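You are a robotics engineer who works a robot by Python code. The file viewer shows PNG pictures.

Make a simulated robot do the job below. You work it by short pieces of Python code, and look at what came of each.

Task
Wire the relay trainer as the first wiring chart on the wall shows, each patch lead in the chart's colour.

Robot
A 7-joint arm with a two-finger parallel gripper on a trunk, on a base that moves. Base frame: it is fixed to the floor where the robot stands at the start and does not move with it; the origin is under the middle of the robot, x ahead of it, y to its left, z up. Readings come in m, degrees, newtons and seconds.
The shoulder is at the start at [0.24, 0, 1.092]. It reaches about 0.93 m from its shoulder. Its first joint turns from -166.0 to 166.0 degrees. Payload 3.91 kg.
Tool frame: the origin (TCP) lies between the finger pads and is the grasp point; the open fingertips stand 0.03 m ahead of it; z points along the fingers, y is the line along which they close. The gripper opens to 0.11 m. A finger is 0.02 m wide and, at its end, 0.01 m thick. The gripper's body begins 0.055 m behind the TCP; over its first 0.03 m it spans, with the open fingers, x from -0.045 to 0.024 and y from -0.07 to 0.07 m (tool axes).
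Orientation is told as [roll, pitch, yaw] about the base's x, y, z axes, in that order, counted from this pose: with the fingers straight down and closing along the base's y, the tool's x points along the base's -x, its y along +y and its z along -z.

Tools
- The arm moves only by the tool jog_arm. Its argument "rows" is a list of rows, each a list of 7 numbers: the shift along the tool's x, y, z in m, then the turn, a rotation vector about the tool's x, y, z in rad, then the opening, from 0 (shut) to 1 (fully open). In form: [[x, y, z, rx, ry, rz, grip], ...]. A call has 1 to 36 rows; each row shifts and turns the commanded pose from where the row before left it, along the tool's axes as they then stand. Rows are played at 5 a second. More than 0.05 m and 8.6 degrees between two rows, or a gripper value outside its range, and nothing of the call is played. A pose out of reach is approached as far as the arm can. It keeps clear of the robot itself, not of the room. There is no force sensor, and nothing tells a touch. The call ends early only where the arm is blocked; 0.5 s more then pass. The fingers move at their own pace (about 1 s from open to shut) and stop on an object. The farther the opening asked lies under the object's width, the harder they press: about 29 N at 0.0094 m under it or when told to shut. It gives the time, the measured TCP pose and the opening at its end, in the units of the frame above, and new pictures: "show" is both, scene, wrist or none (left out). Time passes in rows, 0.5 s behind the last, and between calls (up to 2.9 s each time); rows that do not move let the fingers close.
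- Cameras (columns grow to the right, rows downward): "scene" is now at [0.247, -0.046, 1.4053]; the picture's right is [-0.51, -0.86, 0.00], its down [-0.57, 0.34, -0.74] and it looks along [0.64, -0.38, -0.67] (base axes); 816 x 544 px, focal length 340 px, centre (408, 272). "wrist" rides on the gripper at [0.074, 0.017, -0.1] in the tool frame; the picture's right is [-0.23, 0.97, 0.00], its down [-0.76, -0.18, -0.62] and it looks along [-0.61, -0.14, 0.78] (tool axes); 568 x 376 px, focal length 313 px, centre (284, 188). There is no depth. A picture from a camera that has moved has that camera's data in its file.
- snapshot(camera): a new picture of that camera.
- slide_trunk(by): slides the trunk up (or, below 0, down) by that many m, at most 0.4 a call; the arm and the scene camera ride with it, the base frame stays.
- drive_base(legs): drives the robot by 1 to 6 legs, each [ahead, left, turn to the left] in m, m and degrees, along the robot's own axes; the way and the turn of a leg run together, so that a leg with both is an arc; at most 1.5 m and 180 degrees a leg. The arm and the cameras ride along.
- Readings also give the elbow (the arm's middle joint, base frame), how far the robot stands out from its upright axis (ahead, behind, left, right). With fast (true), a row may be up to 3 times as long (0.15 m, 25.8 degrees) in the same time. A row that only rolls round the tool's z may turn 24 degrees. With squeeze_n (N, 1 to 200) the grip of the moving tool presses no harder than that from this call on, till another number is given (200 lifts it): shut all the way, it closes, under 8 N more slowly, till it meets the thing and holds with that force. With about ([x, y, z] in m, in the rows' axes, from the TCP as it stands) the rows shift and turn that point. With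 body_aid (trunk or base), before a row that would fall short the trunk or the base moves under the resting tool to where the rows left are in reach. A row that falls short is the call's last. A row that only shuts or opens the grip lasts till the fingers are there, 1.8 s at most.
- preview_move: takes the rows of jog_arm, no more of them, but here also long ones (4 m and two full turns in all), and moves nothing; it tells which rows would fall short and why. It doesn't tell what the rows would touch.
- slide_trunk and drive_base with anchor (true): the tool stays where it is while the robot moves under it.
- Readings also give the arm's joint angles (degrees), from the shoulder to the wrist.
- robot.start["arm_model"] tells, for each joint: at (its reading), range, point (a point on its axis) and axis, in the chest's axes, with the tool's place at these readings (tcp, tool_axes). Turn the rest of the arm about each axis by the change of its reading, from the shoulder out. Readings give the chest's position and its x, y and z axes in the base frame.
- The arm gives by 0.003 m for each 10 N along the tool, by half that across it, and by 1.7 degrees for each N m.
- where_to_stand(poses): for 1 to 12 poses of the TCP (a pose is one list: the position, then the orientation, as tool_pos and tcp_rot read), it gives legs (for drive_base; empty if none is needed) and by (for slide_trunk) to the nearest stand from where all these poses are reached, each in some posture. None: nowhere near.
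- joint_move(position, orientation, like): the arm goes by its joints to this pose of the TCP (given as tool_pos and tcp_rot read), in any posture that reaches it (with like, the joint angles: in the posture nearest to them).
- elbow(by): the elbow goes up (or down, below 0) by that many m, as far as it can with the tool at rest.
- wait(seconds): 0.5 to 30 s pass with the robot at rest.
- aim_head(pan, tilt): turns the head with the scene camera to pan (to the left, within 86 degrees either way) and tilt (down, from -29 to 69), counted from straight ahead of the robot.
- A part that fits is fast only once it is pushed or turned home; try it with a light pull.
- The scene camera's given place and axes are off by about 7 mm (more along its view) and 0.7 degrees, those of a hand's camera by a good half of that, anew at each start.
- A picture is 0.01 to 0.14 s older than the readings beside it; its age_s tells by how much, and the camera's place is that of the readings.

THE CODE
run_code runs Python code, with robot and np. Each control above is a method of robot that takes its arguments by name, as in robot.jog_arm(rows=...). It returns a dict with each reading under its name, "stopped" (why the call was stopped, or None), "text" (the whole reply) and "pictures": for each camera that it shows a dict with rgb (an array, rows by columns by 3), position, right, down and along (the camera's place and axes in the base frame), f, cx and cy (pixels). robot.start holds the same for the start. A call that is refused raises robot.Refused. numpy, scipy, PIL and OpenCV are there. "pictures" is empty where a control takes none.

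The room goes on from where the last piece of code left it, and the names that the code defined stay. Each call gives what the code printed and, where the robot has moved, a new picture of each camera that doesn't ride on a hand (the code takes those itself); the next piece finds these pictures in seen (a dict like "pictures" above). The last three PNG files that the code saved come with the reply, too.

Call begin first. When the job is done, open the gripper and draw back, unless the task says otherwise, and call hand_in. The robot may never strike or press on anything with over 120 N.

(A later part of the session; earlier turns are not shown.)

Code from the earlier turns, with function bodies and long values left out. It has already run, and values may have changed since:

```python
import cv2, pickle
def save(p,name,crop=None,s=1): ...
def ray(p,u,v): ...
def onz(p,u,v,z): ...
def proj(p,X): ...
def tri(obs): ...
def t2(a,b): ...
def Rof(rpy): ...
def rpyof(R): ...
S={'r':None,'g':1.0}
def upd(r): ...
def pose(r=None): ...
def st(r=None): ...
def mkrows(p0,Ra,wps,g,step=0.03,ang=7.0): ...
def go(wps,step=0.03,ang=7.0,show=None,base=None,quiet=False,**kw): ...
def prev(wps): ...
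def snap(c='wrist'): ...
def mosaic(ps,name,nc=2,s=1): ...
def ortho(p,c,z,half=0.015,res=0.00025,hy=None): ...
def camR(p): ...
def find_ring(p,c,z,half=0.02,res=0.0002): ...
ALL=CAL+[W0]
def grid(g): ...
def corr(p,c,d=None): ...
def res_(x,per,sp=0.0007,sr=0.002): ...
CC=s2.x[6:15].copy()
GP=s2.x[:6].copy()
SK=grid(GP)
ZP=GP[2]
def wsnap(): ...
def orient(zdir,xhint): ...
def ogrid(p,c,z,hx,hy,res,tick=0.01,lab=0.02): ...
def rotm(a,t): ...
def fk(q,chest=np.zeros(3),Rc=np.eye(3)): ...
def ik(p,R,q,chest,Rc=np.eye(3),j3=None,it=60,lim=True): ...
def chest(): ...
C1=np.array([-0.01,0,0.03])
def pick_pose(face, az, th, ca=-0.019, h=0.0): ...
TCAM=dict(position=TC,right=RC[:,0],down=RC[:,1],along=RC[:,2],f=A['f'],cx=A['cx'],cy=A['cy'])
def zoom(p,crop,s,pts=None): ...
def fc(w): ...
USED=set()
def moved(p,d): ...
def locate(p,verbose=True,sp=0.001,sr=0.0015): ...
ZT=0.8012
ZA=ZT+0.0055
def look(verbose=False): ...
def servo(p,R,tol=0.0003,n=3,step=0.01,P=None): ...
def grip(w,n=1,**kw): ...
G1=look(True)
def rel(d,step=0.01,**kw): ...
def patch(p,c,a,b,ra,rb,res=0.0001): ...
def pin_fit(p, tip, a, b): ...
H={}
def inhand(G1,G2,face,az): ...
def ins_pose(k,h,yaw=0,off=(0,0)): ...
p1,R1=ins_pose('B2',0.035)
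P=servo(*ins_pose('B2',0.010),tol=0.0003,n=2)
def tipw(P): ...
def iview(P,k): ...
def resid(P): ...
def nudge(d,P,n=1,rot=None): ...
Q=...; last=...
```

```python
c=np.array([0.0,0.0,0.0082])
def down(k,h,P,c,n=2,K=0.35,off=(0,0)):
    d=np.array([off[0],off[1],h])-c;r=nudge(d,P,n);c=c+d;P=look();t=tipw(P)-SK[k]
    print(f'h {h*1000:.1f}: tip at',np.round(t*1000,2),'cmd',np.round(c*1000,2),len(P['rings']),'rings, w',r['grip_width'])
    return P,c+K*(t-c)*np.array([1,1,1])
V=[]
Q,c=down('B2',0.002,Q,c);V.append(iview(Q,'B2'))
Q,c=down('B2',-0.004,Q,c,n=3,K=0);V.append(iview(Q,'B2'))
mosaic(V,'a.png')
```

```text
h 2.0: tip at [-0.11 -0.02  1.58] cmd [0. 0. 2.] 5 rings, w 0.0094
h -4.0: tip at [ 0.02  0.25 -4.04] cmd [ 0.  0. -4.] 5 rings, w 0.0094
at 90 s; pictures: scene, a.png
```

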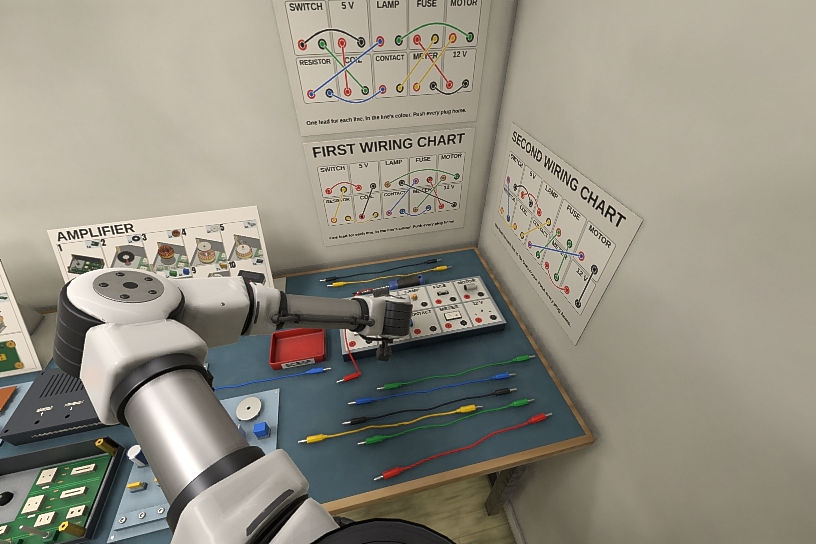

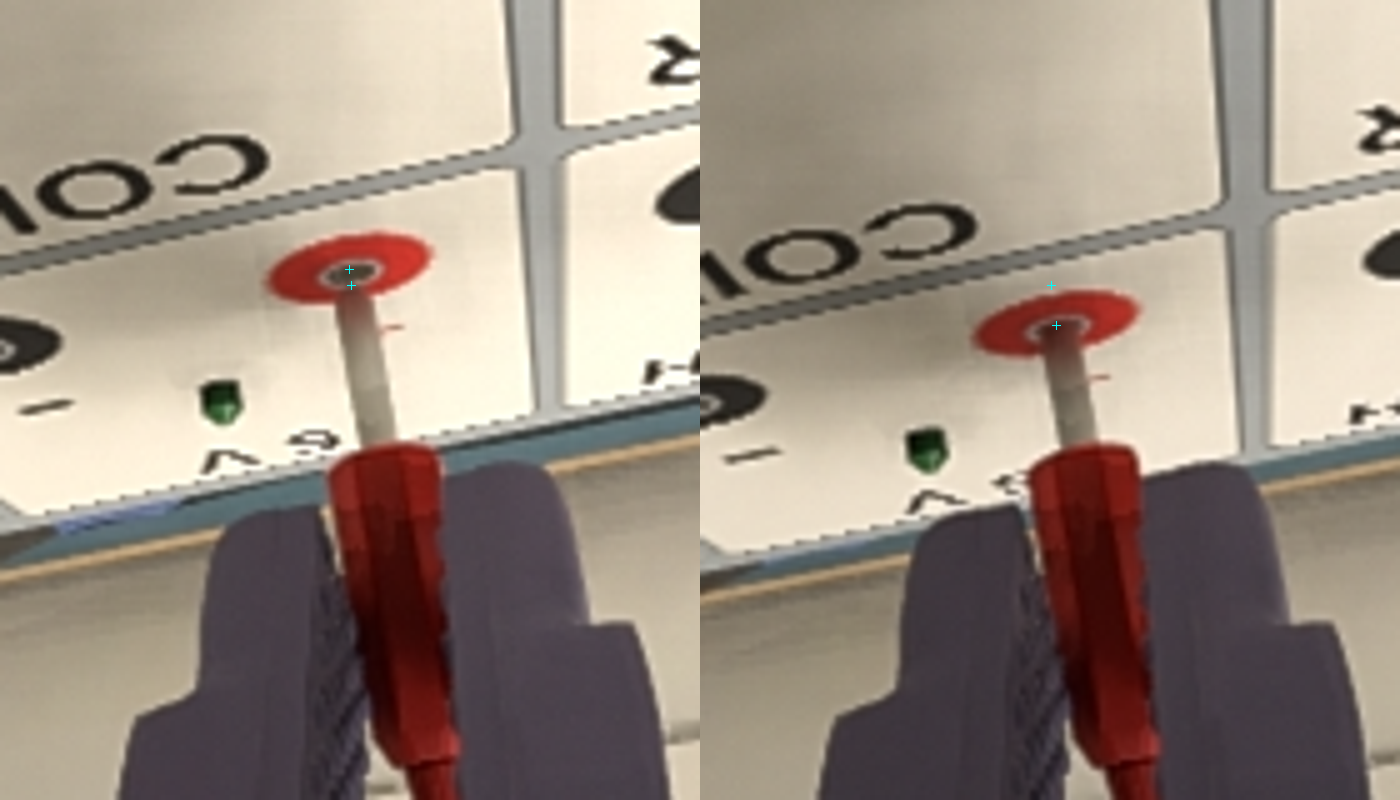

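```python
V=[]
for h in (-0.010,-0.014,-0.0175):
    Q,c=down('B2',h,Q,c,n=3,K=0);V.append(iview(Q,'B2'))
mosaic(V,'a.png',nc=3,s=0.8)
```

```text
h -10.0: tip at [-0.01  0.22 -8.2 ] cmd [  0.   0. -10.] 6 rings, w 0.0094
h -14.0: tip at [  0.02   0.18 -11.06] cmd [  0.   0. -14.] 6 rings, w 0.0094
h -17.5: tip at [ -0.05   0.18 -12.89] cmd [  0.    0.  -17.5] 6 rings, w 0.0094
at 93 s; pictures: scene, a.png
```

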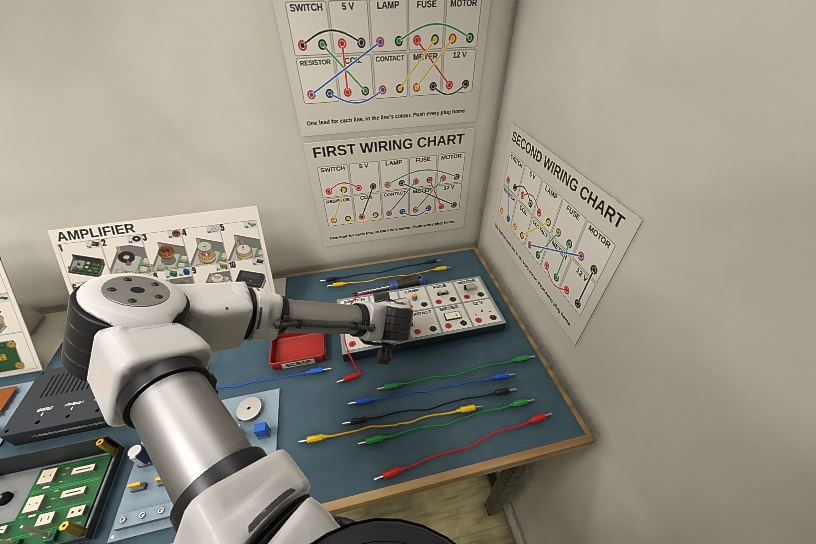

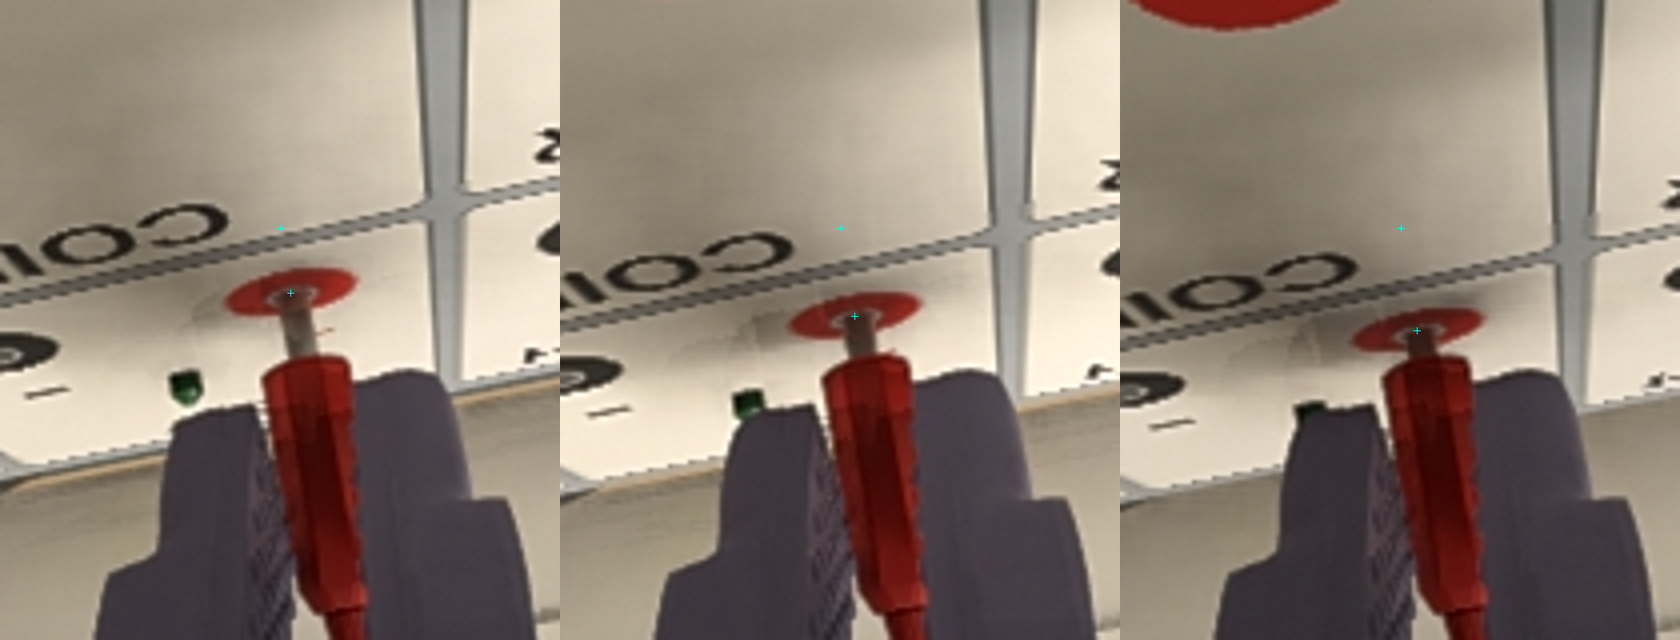

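```python
def down(k,h,P,c,n=2,K=0.35,off=(0,0)):
    d=np.array([off[0],off[1],h])-c;r=nudge(d,P,n);c=c+d;P=look();t=tipw(P)-SK[k]
    print(f'h {h*1000:.1f}: tip at',np.round(t*1000,2),'cmd',np.round(c*1000,2),'axis',np.round(np.degrees((P['toolc'][1]@H['a'])[:2]),2),len(P['rings']),'rings, w',r['grip_width'])
    return P,c+K*(t-c)
V=[]
for h in (-0.020,-0.0225,-0.025):
    Q,c=down('B2',h,Q,c,n=2,K=0);V.append(iview(Q,'B2'))
    if (tipw(Q)-SK['B2'])[2]<-0.0168:break
mosaic(V,'a.png',nc=3,s=0.8)
```

```text
h -20.0: tip at [  0.03   0.12 -16.16] cmd [  0.   0. -20.] axis [0.42 0.03] 7 rings, w 0.0094
h -22.5: tip at [  0.06   0.12 -17.43] cmd [  0.    0.  -22.5] axis [0.63 0.03] 6 rings, w 0.0094
at 94 s; pictures: scene, a.png
```

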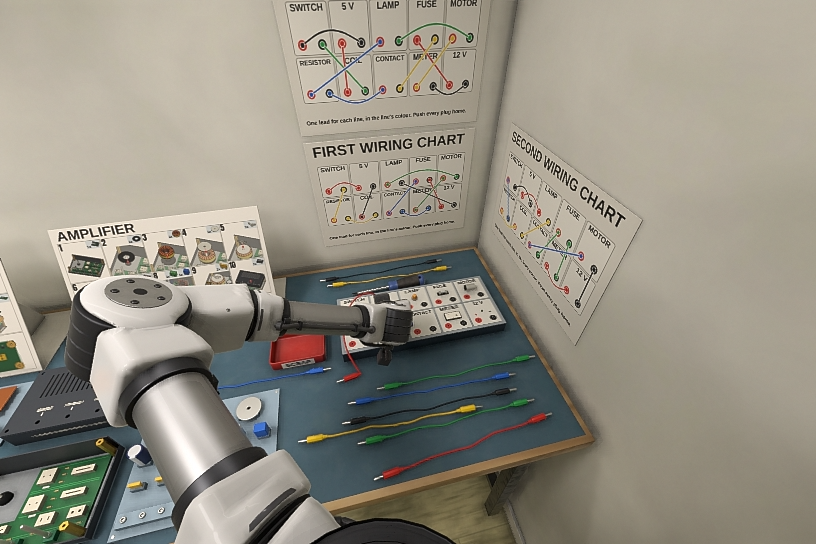

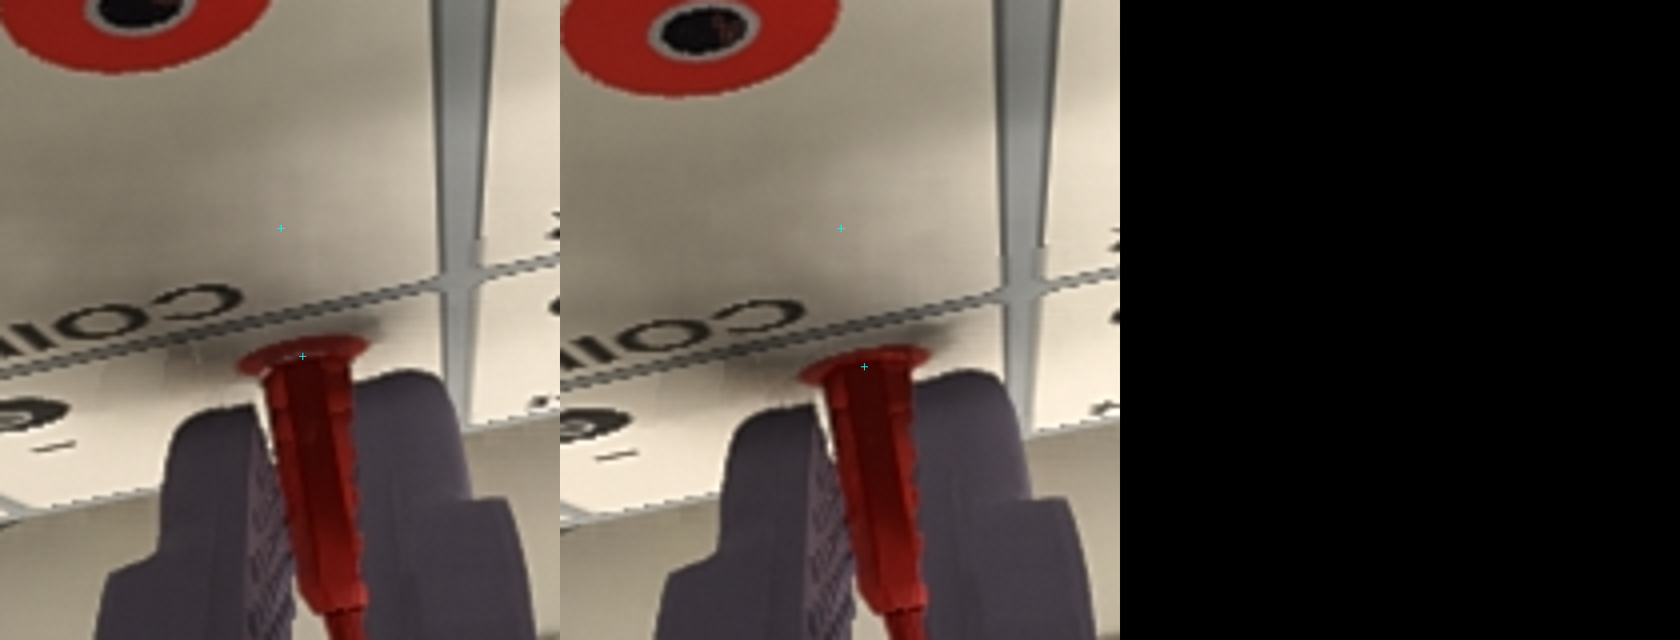

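```python
Q,c=down('B2',-0.0245,Q,c,n=2,K=0);V=[iview(Q,'B2')]
Q,c=down('B2',-0.0175,Q,c,n=2,K=0);V.append(iview(Q,'B2'))
mosaic(V,'a.png');st()
```

```text
h -24.5: tip at [  0.11   0.09 -17.45] cmd [  0.    0.  -24.5] axis [0.67 0.07] 6 rings, w 0.0094
h -17.5: tip at [  0.04   0.06 -17.46] cmd [  0.    0.  -17.5] axis [0.27 0.02] 7 rings, w 0.0094
t 95.1 pos [1.0426, -0.1657, 0.8667] rot [0.0, -48.3, 0.1] w 0.0094 q [-38.7, 99.4, 121.9, 116.7, -26.8, -60.1, -108.7] elb [0.7877, 0.1216, 1.2019]
at 95 s; pictures: scene, a.png
```

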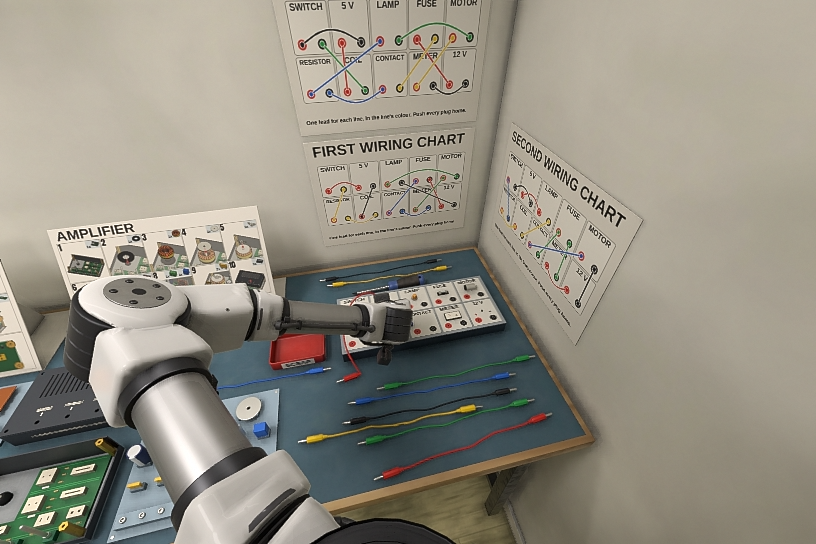

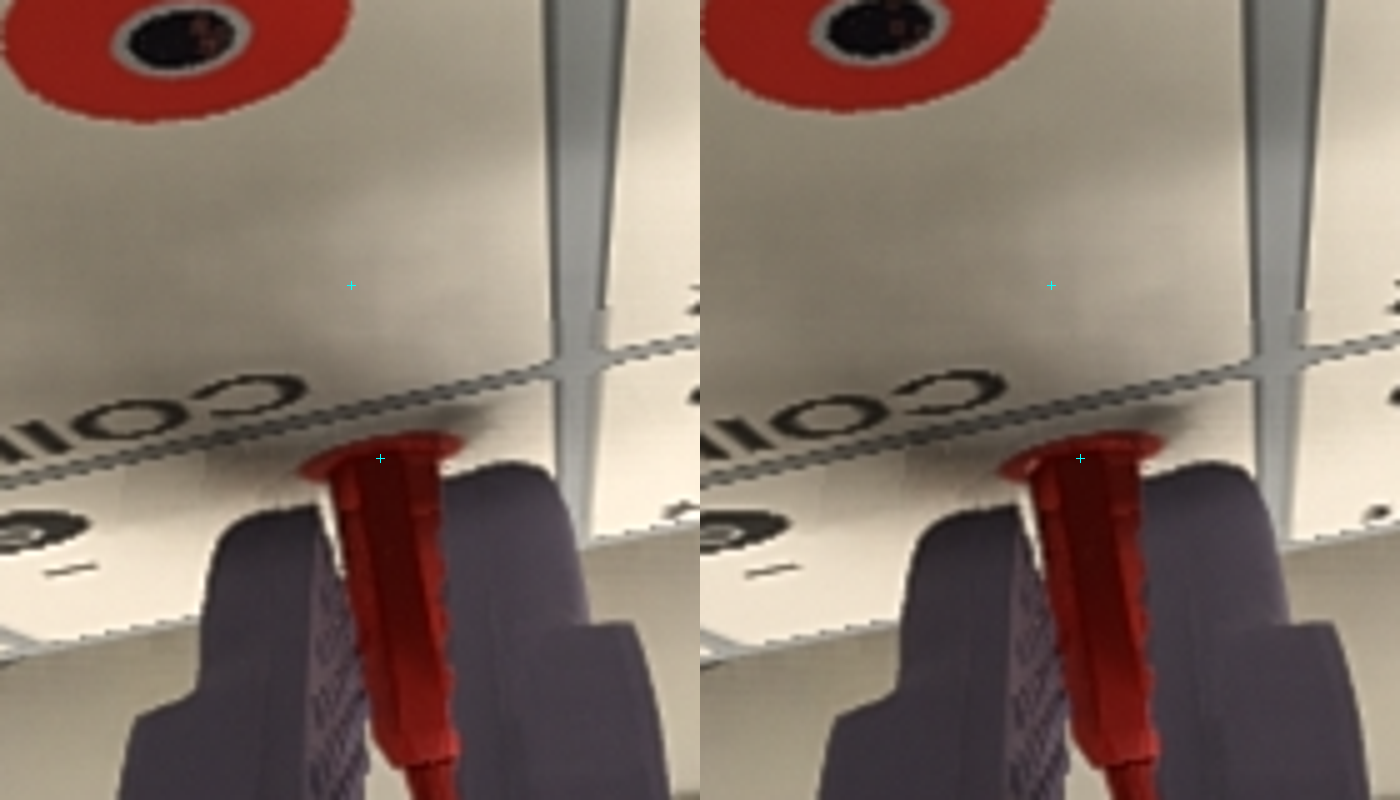

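```python
Q,c=down('B2',-0.0158,Q,c,n=2,K=0)
Q,c=down('B2',-0.0225,Q,c,n=2,K=0)
Q,c=down('B2',-0.018,Q,c,n=2,K=0)
USED.add('B2')
grip(0.026,2)
rel([-0.025,0,0.025]);A=look(True)
rel([-0.03,0,0.06],step=0.02);B=look(True)
mosaic([A,B],'a.png',s=1.4)
```

```text
h -15.8: tip at [ -0.01   0.04 -17.44] cmd [  0.    0.  -15.8] axis [-0.08 -0.01] 7 rings, w 0.0094
h -22.5: tip at [  0.05   0.04 -17.44] cmd [  0.    0.  -22.5] axis [0.51 0.01] 6 rings, w 0.0094
h -18.0: tip at [  0.04   0.04 -17.44] cmd [  0.   0. -18.] axis [0.15 0.01] 7 rings, w 0.0094
t 99.3 pos [1.0181, -0.1646, 0.8923] rot [-0.1, -48.4, 0.1] w 0.0259 q [-40.7, 103.9, 119.8, 123.2, -29.5, -62.2, -110.0] elb [0.7784, 0.127, 1.2249]
rings ['F3', 'F4', 'B0', 'B1', 'B3', 'B4', 'B5', 'B6'] corr mm/mrad [0.13 1.77 0.45 1.08 0.56 1.24] max res px 0.06
t 100.6 pos [0.9876, -0.1643, 0.9515] rot [0.0, -48.3, 0.0] w 0.0259 q [-46.0, 108.2, 111.2, 131.3, -36.7, -66.2, -106.7] elb [0.7527, 0.1467, 1.2566]
rings ['B1', 'B3', 'B4', 'B5', 'B6', 'B7'] corr mm/mrad [ 0.55  1.02  0.04  0.35 -0.17  1.85] max res px 0.06
at 101 s; pictures: scene, a.png
```

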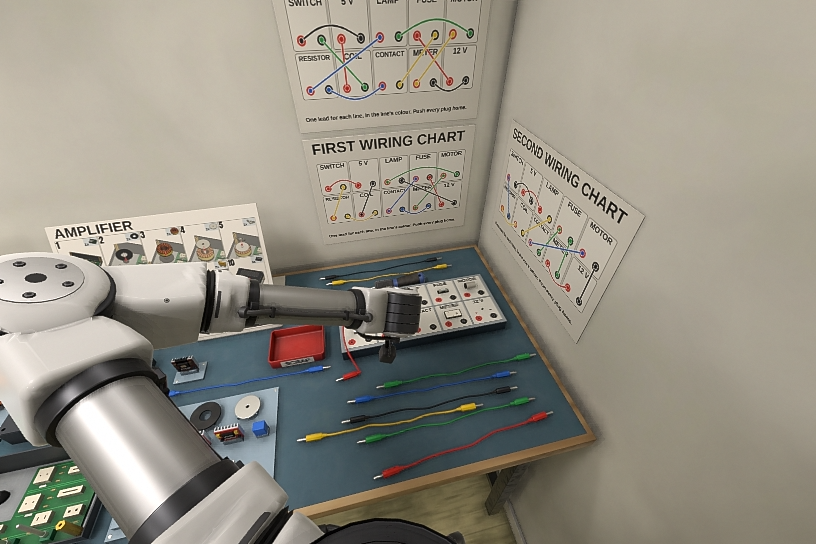

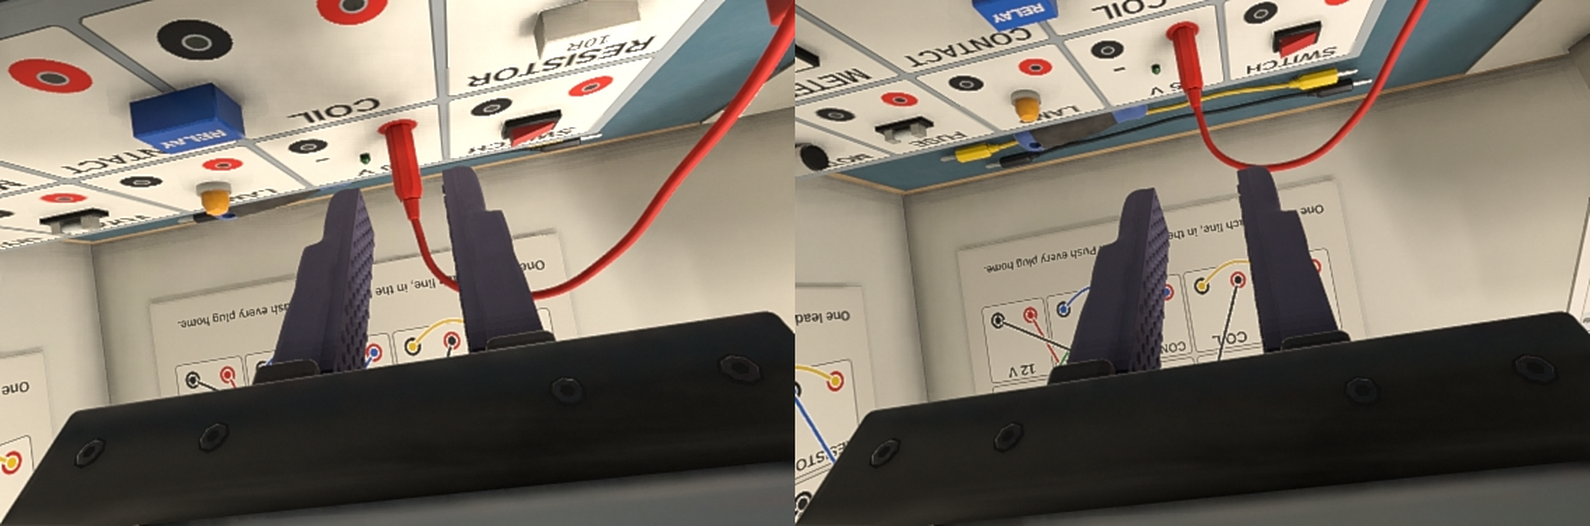

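```python
p,R=pick_pose([0.927,-0.068],88,48,h=0.07)
wps=[([0.94,-0.15,0.98],Rof([0,-5,-45])),(p,R)]
prev(wps)
go(wps[:1]);go(wps[1:])
A=look(True);save(A,'a.png',s=2)
save(ogrid(A,[0.927,-0.085],ZA,0.04,0.06,0.0001),'b.png')
```

```text
every row is in reach
t 103.1 pos [0.9396, -0.1511, 0.9801] rot [-0.4, -4.9, -45.1] w 0.0259 q [-49.9, 106.5, 96.1, 115.6, -101.2, -72.8, -18.8] elb [0.7376, 0.1632, 1.2557]
t 105.4 pos [0.9266, -0.099, 0.8997] rot [0.2, 42.2, -91.6] w 0.0259 q [-26.2, 108.1, 121.0, 109.9, -88.0, -96.6, 13.0] elb [0.8166, 0.0495, 1.2533]
rings ['F0', 'F1'] corr mm/mrad [ 0.39  0.39 -0.24  0.15 -0.14  0.09] max res px 0.02
at 105 s; pictures: scene, a.png, b.png
```

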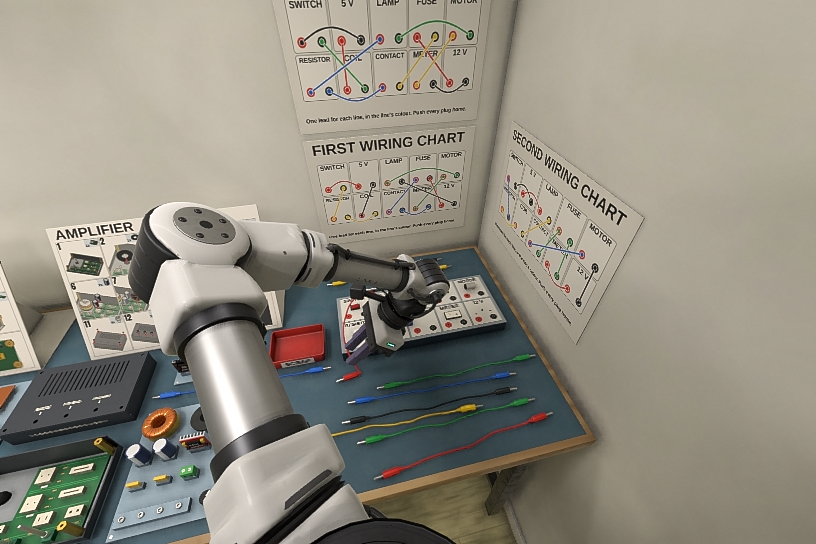

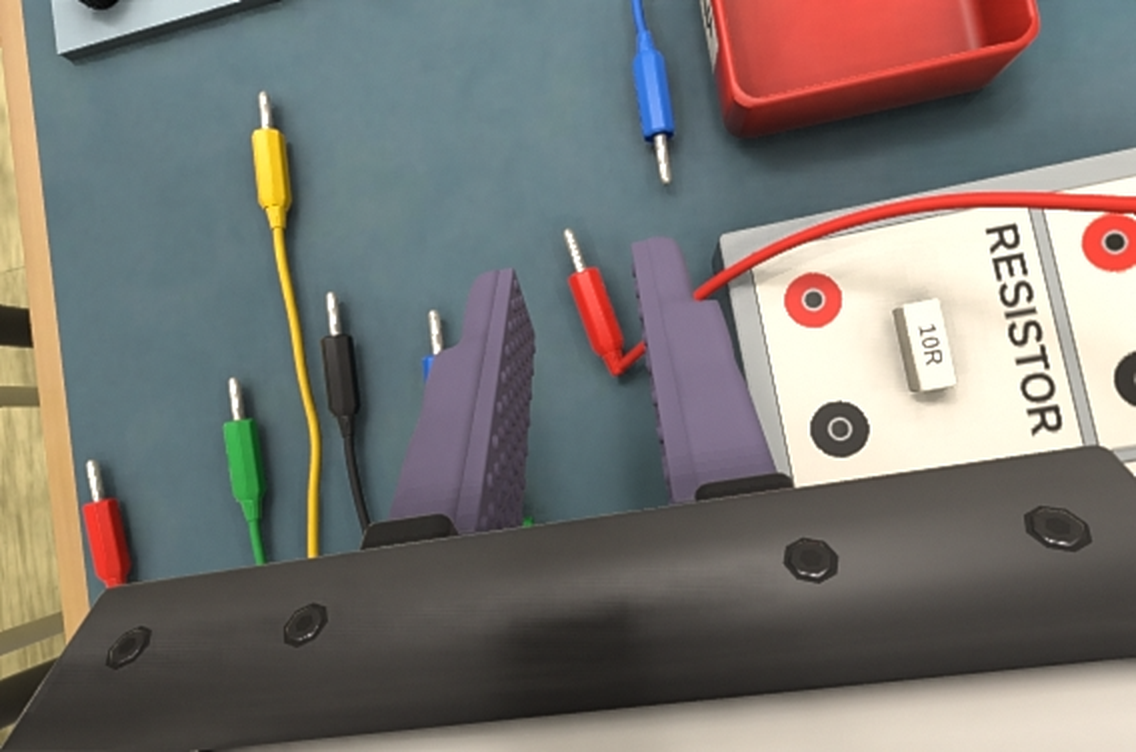

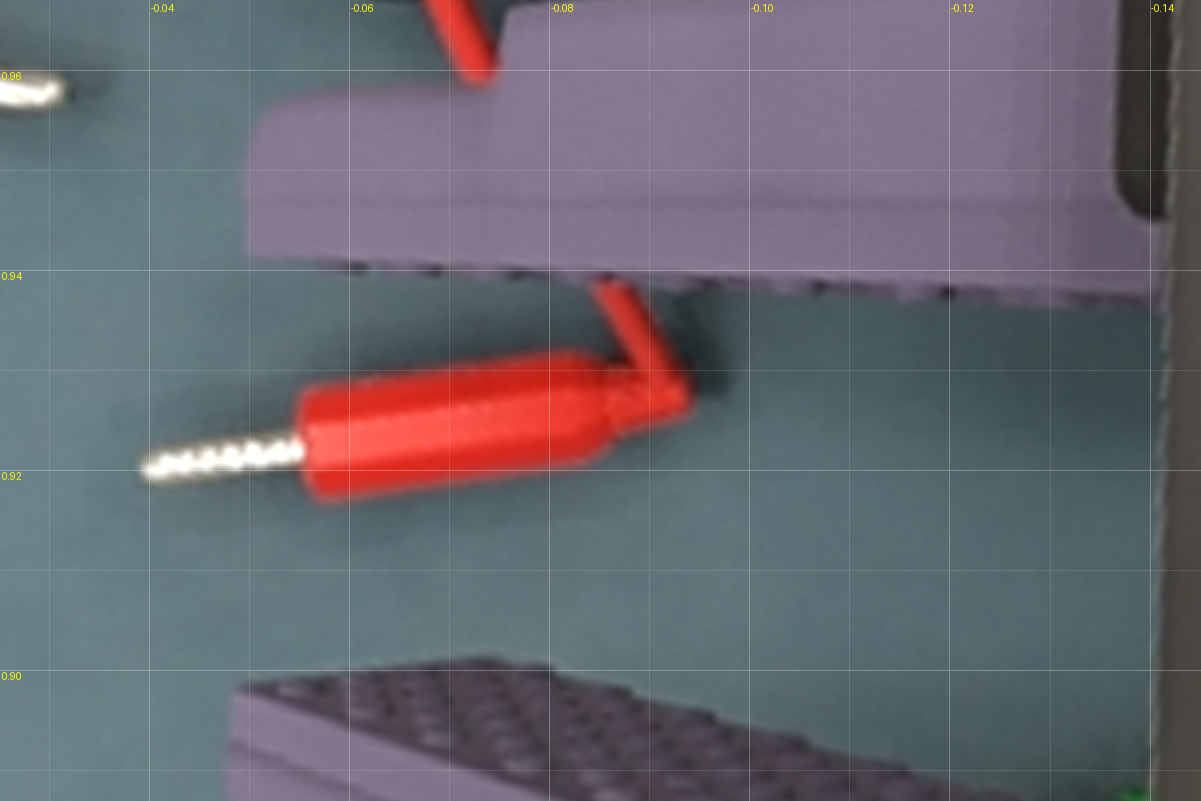

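```python
def colmask(im,col):
    f=im.astype(float)+1;r,g,b=f[...,0],f[...,1],f[...,2];s=r+g+b
    if col=='red': v=(r/s-0.45)/0.1
    elif col=='green': v=(g/s-0.42)/0.07
    elif col=='blue': v=(b/s-0.46)/0.06
    elif col=='yellow': v=np.minimum((0.24-b/s)/0.06,(g/s-0.3)/0.05)
    elif col=='black': v=np.minimum(np.minimum((r/b-0.86)/0.08,(300-s)/60),(g/b-0.88)/0.05)
    return np.clip(v,0,1).astype(np.float32)
def pinmask(im):
    f=im.astype(float);mx=f.max(-1);mn=f.min(-1)
    return (np.clip((f[...,0]-95)/35,0,1)*np.clip((0.4-(mx-mn)/(mx+1))/0.1,0,1)).astype(np.float32)
def find_plug(P,col,face,az,rng=0.02,daz=30,z=None,pinw=1.0):
    z=z or ZA;best=None;res=0.0003
    for stage in (0,1):
        angs=np.arange(az-daz,az+daz+1,5) if stage==0 else np.arange(best[2]-4,best[2]+4.1,0.5)
        if stage: face=best[1];rng=0.003
        for an in angs:
            a=np.array([np.cos(np.radians(an)),np.sin(np.radians(an)),0]);b=np.cross([0,0,1.],a)
            im,A_,B_=patch(P,[*face[:2],z],a,b,(-0.030-rng,0.021+rng),(-0.009-rng,0.009+rng),res)
            ta=np.arange(-0.030,0.021,res)[:,None];tb=np.abs(np.arange(-0.009,0.009,res))[None,:]
            body=(ta>-0.028)&(ta<0.0004)&(tb<0.0056);T1=np.where(body,1.,np.where((ta>-0.028)&(ta<0.005),-1.,0.)).astype(np.float32)
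            pin=(ta>0.001)&(ta<0.0172)&(tb<0.002);T2=np.where(pin,1.,np.where((ta>0.001)&(tb<0.004),-.7,0.)).astype(np.float32)
            sc=cv2.matchTemplate(colmask(im,col),T1,cv2.TM_CCORR)/body.sum()+pinw*0.5*cv2.matchTemplate(pinmask(im),T2,cv2.TM_CCORR)/pin.sum()
            i,j=np.unravel_index(sc.argmax(),sc.shape)
            f=np.array([*face[:2],z])+(A_[i]+0.030)*a+(B_[j]+0.009)*b
            if best is None or sc[i,j]>best[0]:best=(float(sc[i,j]),f[:2],float(an))
    print('plug',col,'score %.2f'%best[0],best[1],best[2]);return best[1],best[2],best[0]
def plugview(P,face,az,s=2,z=None):
    z=z or ZA
    a=np.array([np.cos(np.radians(az)),np.sin(np.radians(az)),0]);b=np.cross([0,0,1.],a);f=np.array([*face,z])
    return zoom(P,(0,0,568,376),s,proj(P,np.array([f+0.0172*a,f+.0055*b,f-.0055*b,f-.028*a+.0055*b,f-.028*a-.0055*b])))
face,az,_=find_plug(A,'red',[0.925,-0.06],90)
th=48
P=servo(*pick_pose(face,az,th,h=0.016),tol=0.002,n=1,P=A);st()
face,az,_=find_plug(P,'red',face,az)
save(plugview(P,face,az),'a.png')
```

```text
plug red score 1.37 [ 0.9226 -0.0557] 98.0
  err mm [  1.09   9.38 -54.5 ] deg [-0.32  0.04  9.81] 2 rings
  err mm [ 0.2  -0.02  0.65] deg [-0.   -0.23  0.11] 1 rings
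t 107.0 pos [0.9274, -0.0898, 0.8468] rot [-0.2, 42.0, -82.2] w 0.0259 q [-25.0, 101.3, 124.6, 102.8, -88.6, -95.7, 7.8] elb [0.8267, 0.0469, 1.2092]
plug red score 1.40 [ 0.9229 -0.0559] 98.0
at 107 s; pictures: scene, a.png
```

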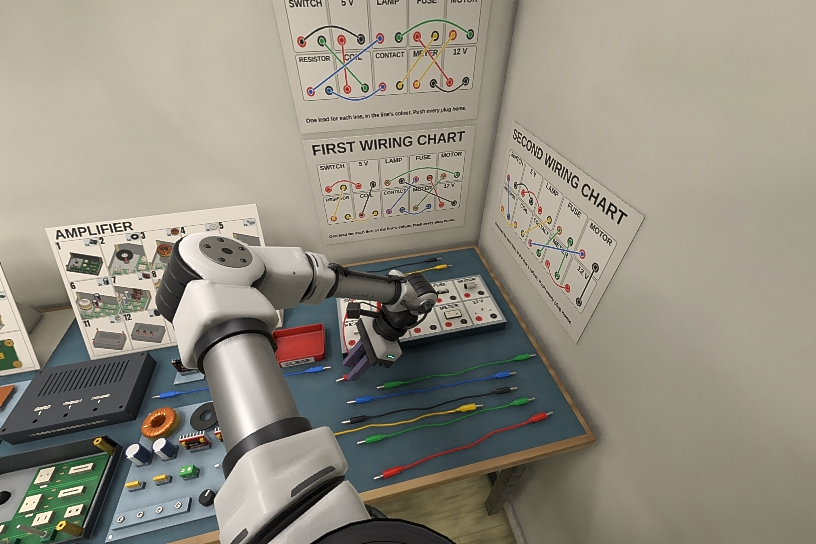

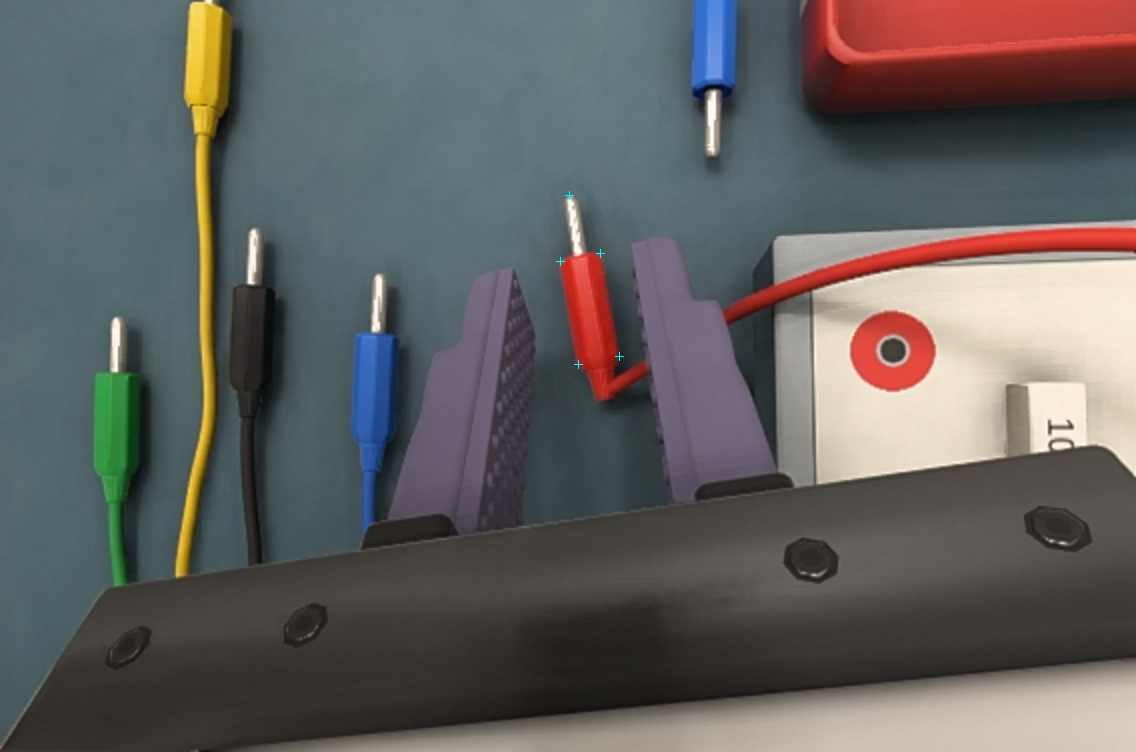

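```python
P=servo(*pick_pose(face,az,th,h=0.0007),tol=0.0006,n=1,step=0.005,P=P);G0=P
f2,a2,_=find_plug(P,'red',face,az)
save(plugview(P,f2,a2),'a.png')
```

```text
err mm [  0.42  -0.19 -14.65] deg [-0.   -0.23  0.11] 1 rings
  err mm [-0.01 -0.53 -0.78] deg [0.05 0.43 0.13] 1 rings
plug red score 1.34 [ 0.9221 -0.0577] 99.0
at 108 s; pictures: scene, a.png
```

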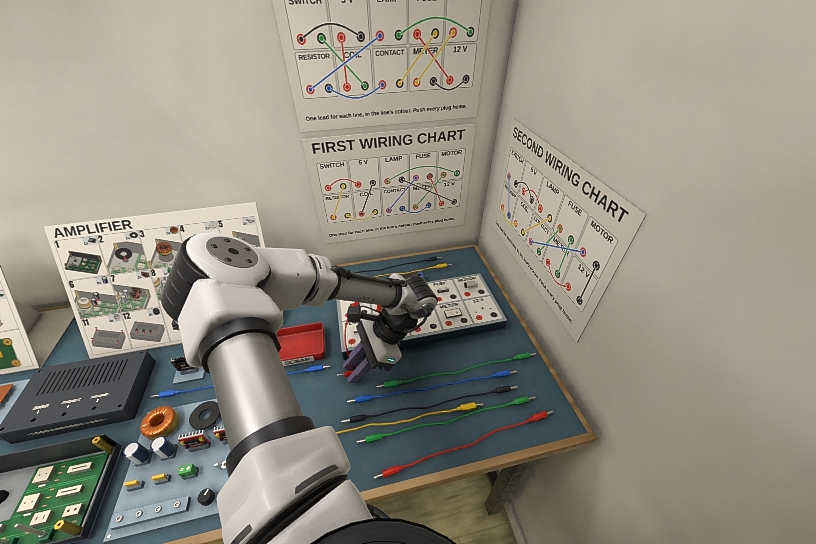

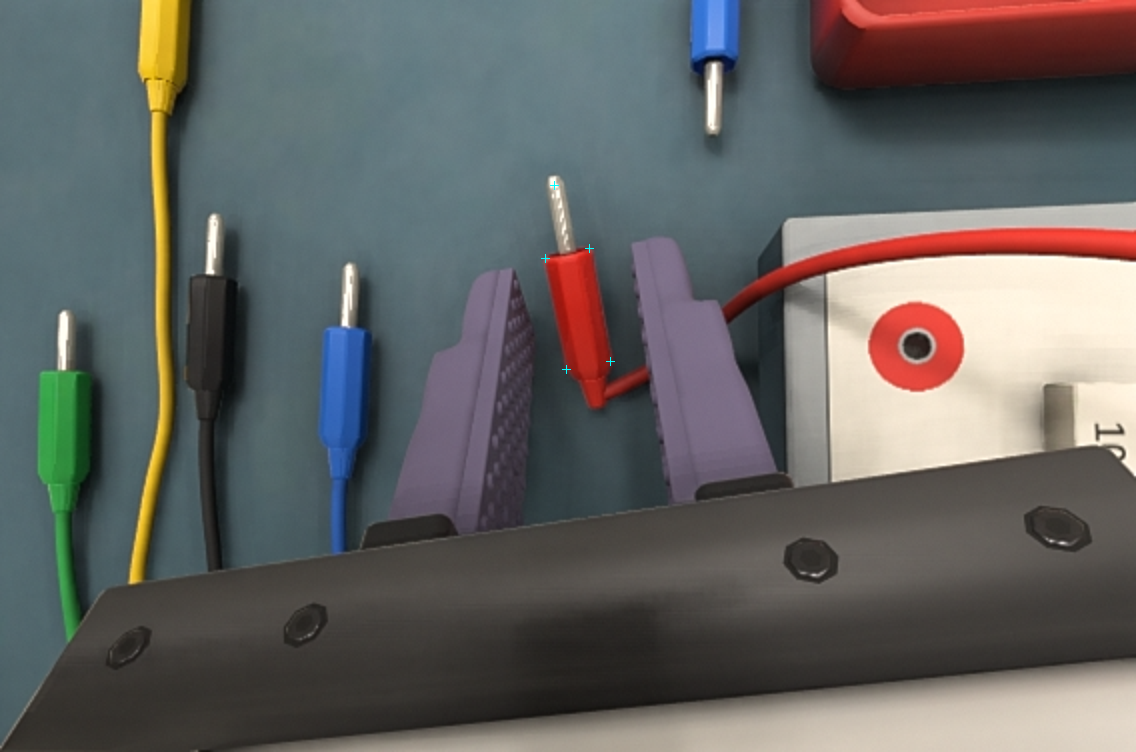

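```python
def hcorner(P): t,R=P['toolc'];return (t+R@C1)[2]-ZT
def gv(P): return zoom(P,(220,60,360,220),4,[proj(TCAM,[0.0204,0.0005,0.0502])])
V=[gv(P)]
nudge([0,0,0.0038-hcorner(P)],P);P=look();print(hcorner(P));V.append(gv(P))
grip(0,3,squeeze_n=4);st();P=look();print(hcorner(P));V.append(gv(P))
nudge([0,0,-0.0045],P,3);P=look();print(hcorner(P),S['r']['grip_width']);V.append(gv(P))
V.append(gv(G1))
mosaic(V,'a.png',nc=3)
```

```text
0.0035955838083500113
t 111.8 pos [0.9274, -0.0896, 0.8347] rot [0.6, 42.1, -81.8] w 0.0108 q [-24.2, 101.3, 125.9, 102.5, -88.4, -94.5, 7.0] elb [0.8292, 0.0419, 1.2048]
0.005612444050635101
-0.00017780595324490278 0.0106
at 113 s; pictures: scene, a.png
```

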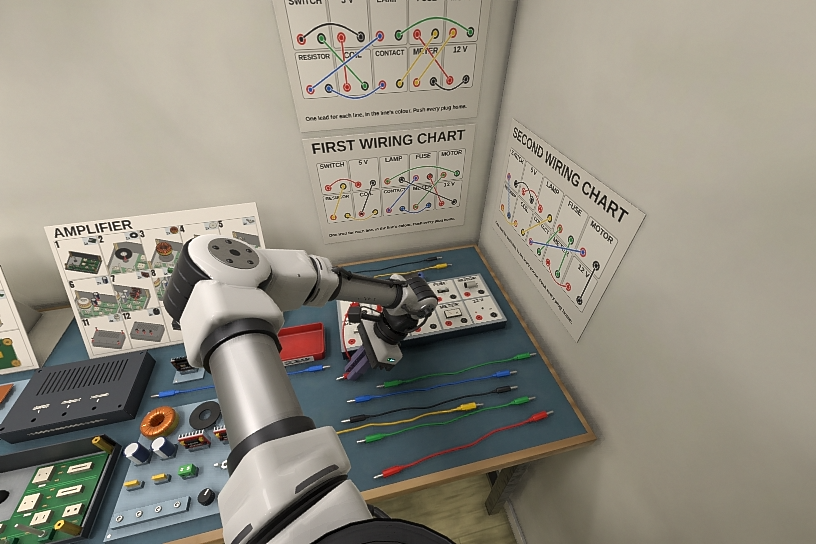

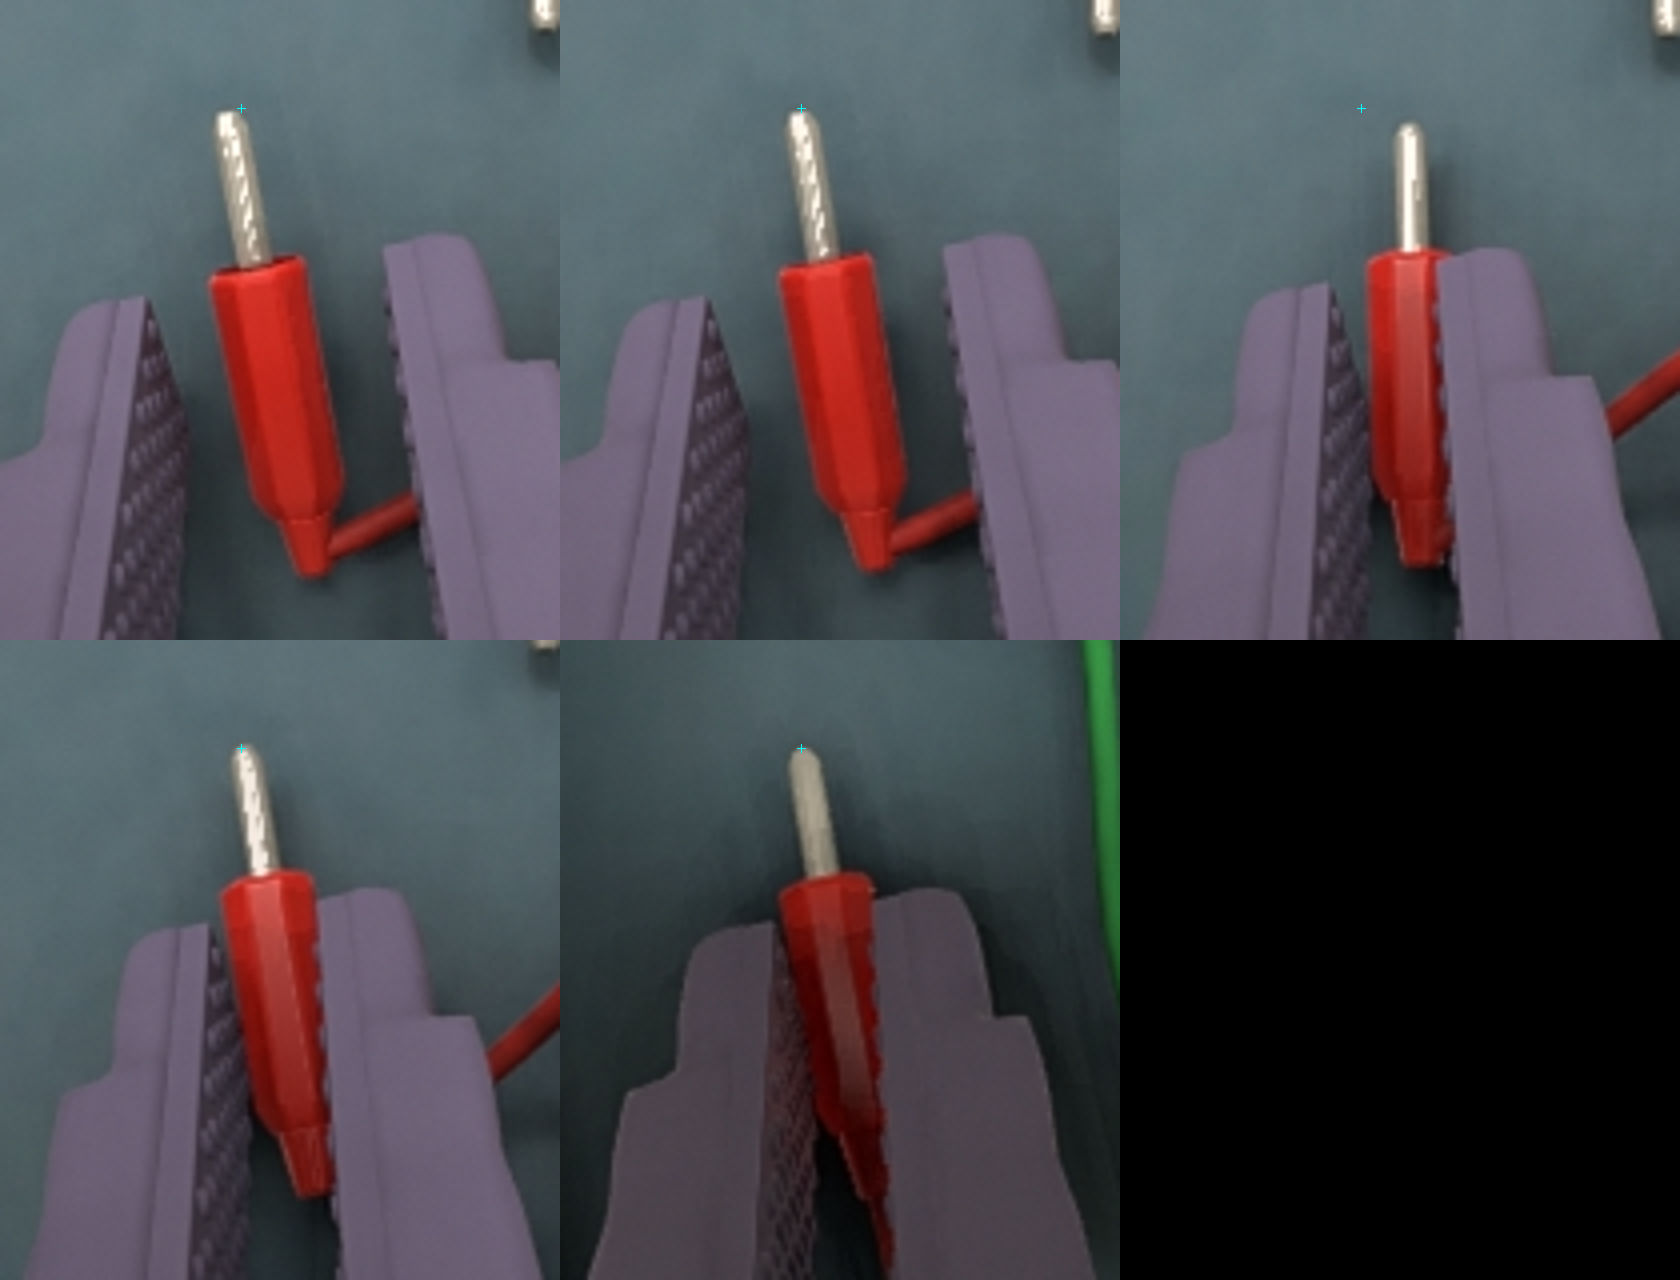

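```python
grip(0,2,squeeze_n=200);G1b=look(True);print(hcorner(G1b),S['r']['grip_width'])
# panel map
ga=GP[3];EX=np.array([np.cos(ga),np.sin(ga),0]);EY=np.array([-np.sin(ga),np.cos(ga),0]);ORG=SK['F0']
MR=0.0002;MU=np.arange(0.150,-0.030,-MR);MV=np.arange(0.030,-0.372,-MR)
MX=ORG+MU[:,None,None]*EX+MV[None,:,None]*EY
gm=np.ones((376,568),np.uint8)
for poly in ([(168,146),(192,176),(180,215),(152,285),(410,235),(560,215),(568,215),(568,376),(0,376),(0,340),(25,290),(62,280),(115,190),(135,175),(150,150)],[(408,100),(432,93),(460,120),(485,125),(568,205),(568,260),(440,260),(408,140)]):
    cv2.fillPoly(gm,[np.array(poly)],0)
gm=cv2.erode(gm,np.ones((7,7),np.uint8),borderValue=0)
U0=set(USED);USED.clear();views=[locate(corr(p,CC),False) for p in ALL];USED.update(U0)
num=0;den=0
for p in views:
    uv=proj(p,MX).astype(np.float32);g=cv2.remap(p['rgb'][...,1].astype(np.float32),uv[...,0],uv[...,1],cv2.INTER_CUBIC)
    m=cv2.remap(gm,uv[...,0],uv[...,1],cv2.INTER_NEAREST).astype(np.float32)*(((MX-p['position'])@p['along'])>0.02)
    d=MX-p['position'];dist=np.linalg.norm(d,axis=-1);w=(np.abs(d[...,2])/dist**2/5)**6*cv2.GaussianBlur(cv2.erode(m.astype(np.float32),np.ones((21,21))),(0,0),5)*m
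    white=cv2.GaussianBlur(cv2.dilate((g*m).astype(np.float32),np.ones((101,101))),(0,0),25)+1
    num=num+w*g/white;den=den+w
MAP=(num/(den+1e-12)).astype(np.float32)
save((np.clip(MAP,0,1)*255).astype(np.uint8),'a.png',s=0.8)
save(np.hstack([gv(G1b),gv(G1)]),'b.png')
```

```text
rings ['F0'] corr mm/mrad [-0.25  0.73 -0.04  0.18  0.07  0.08] max res px 0.0
-0.0003750658702895704 0.0097
at 114 s; pictures: scene, a.png, b.png
```

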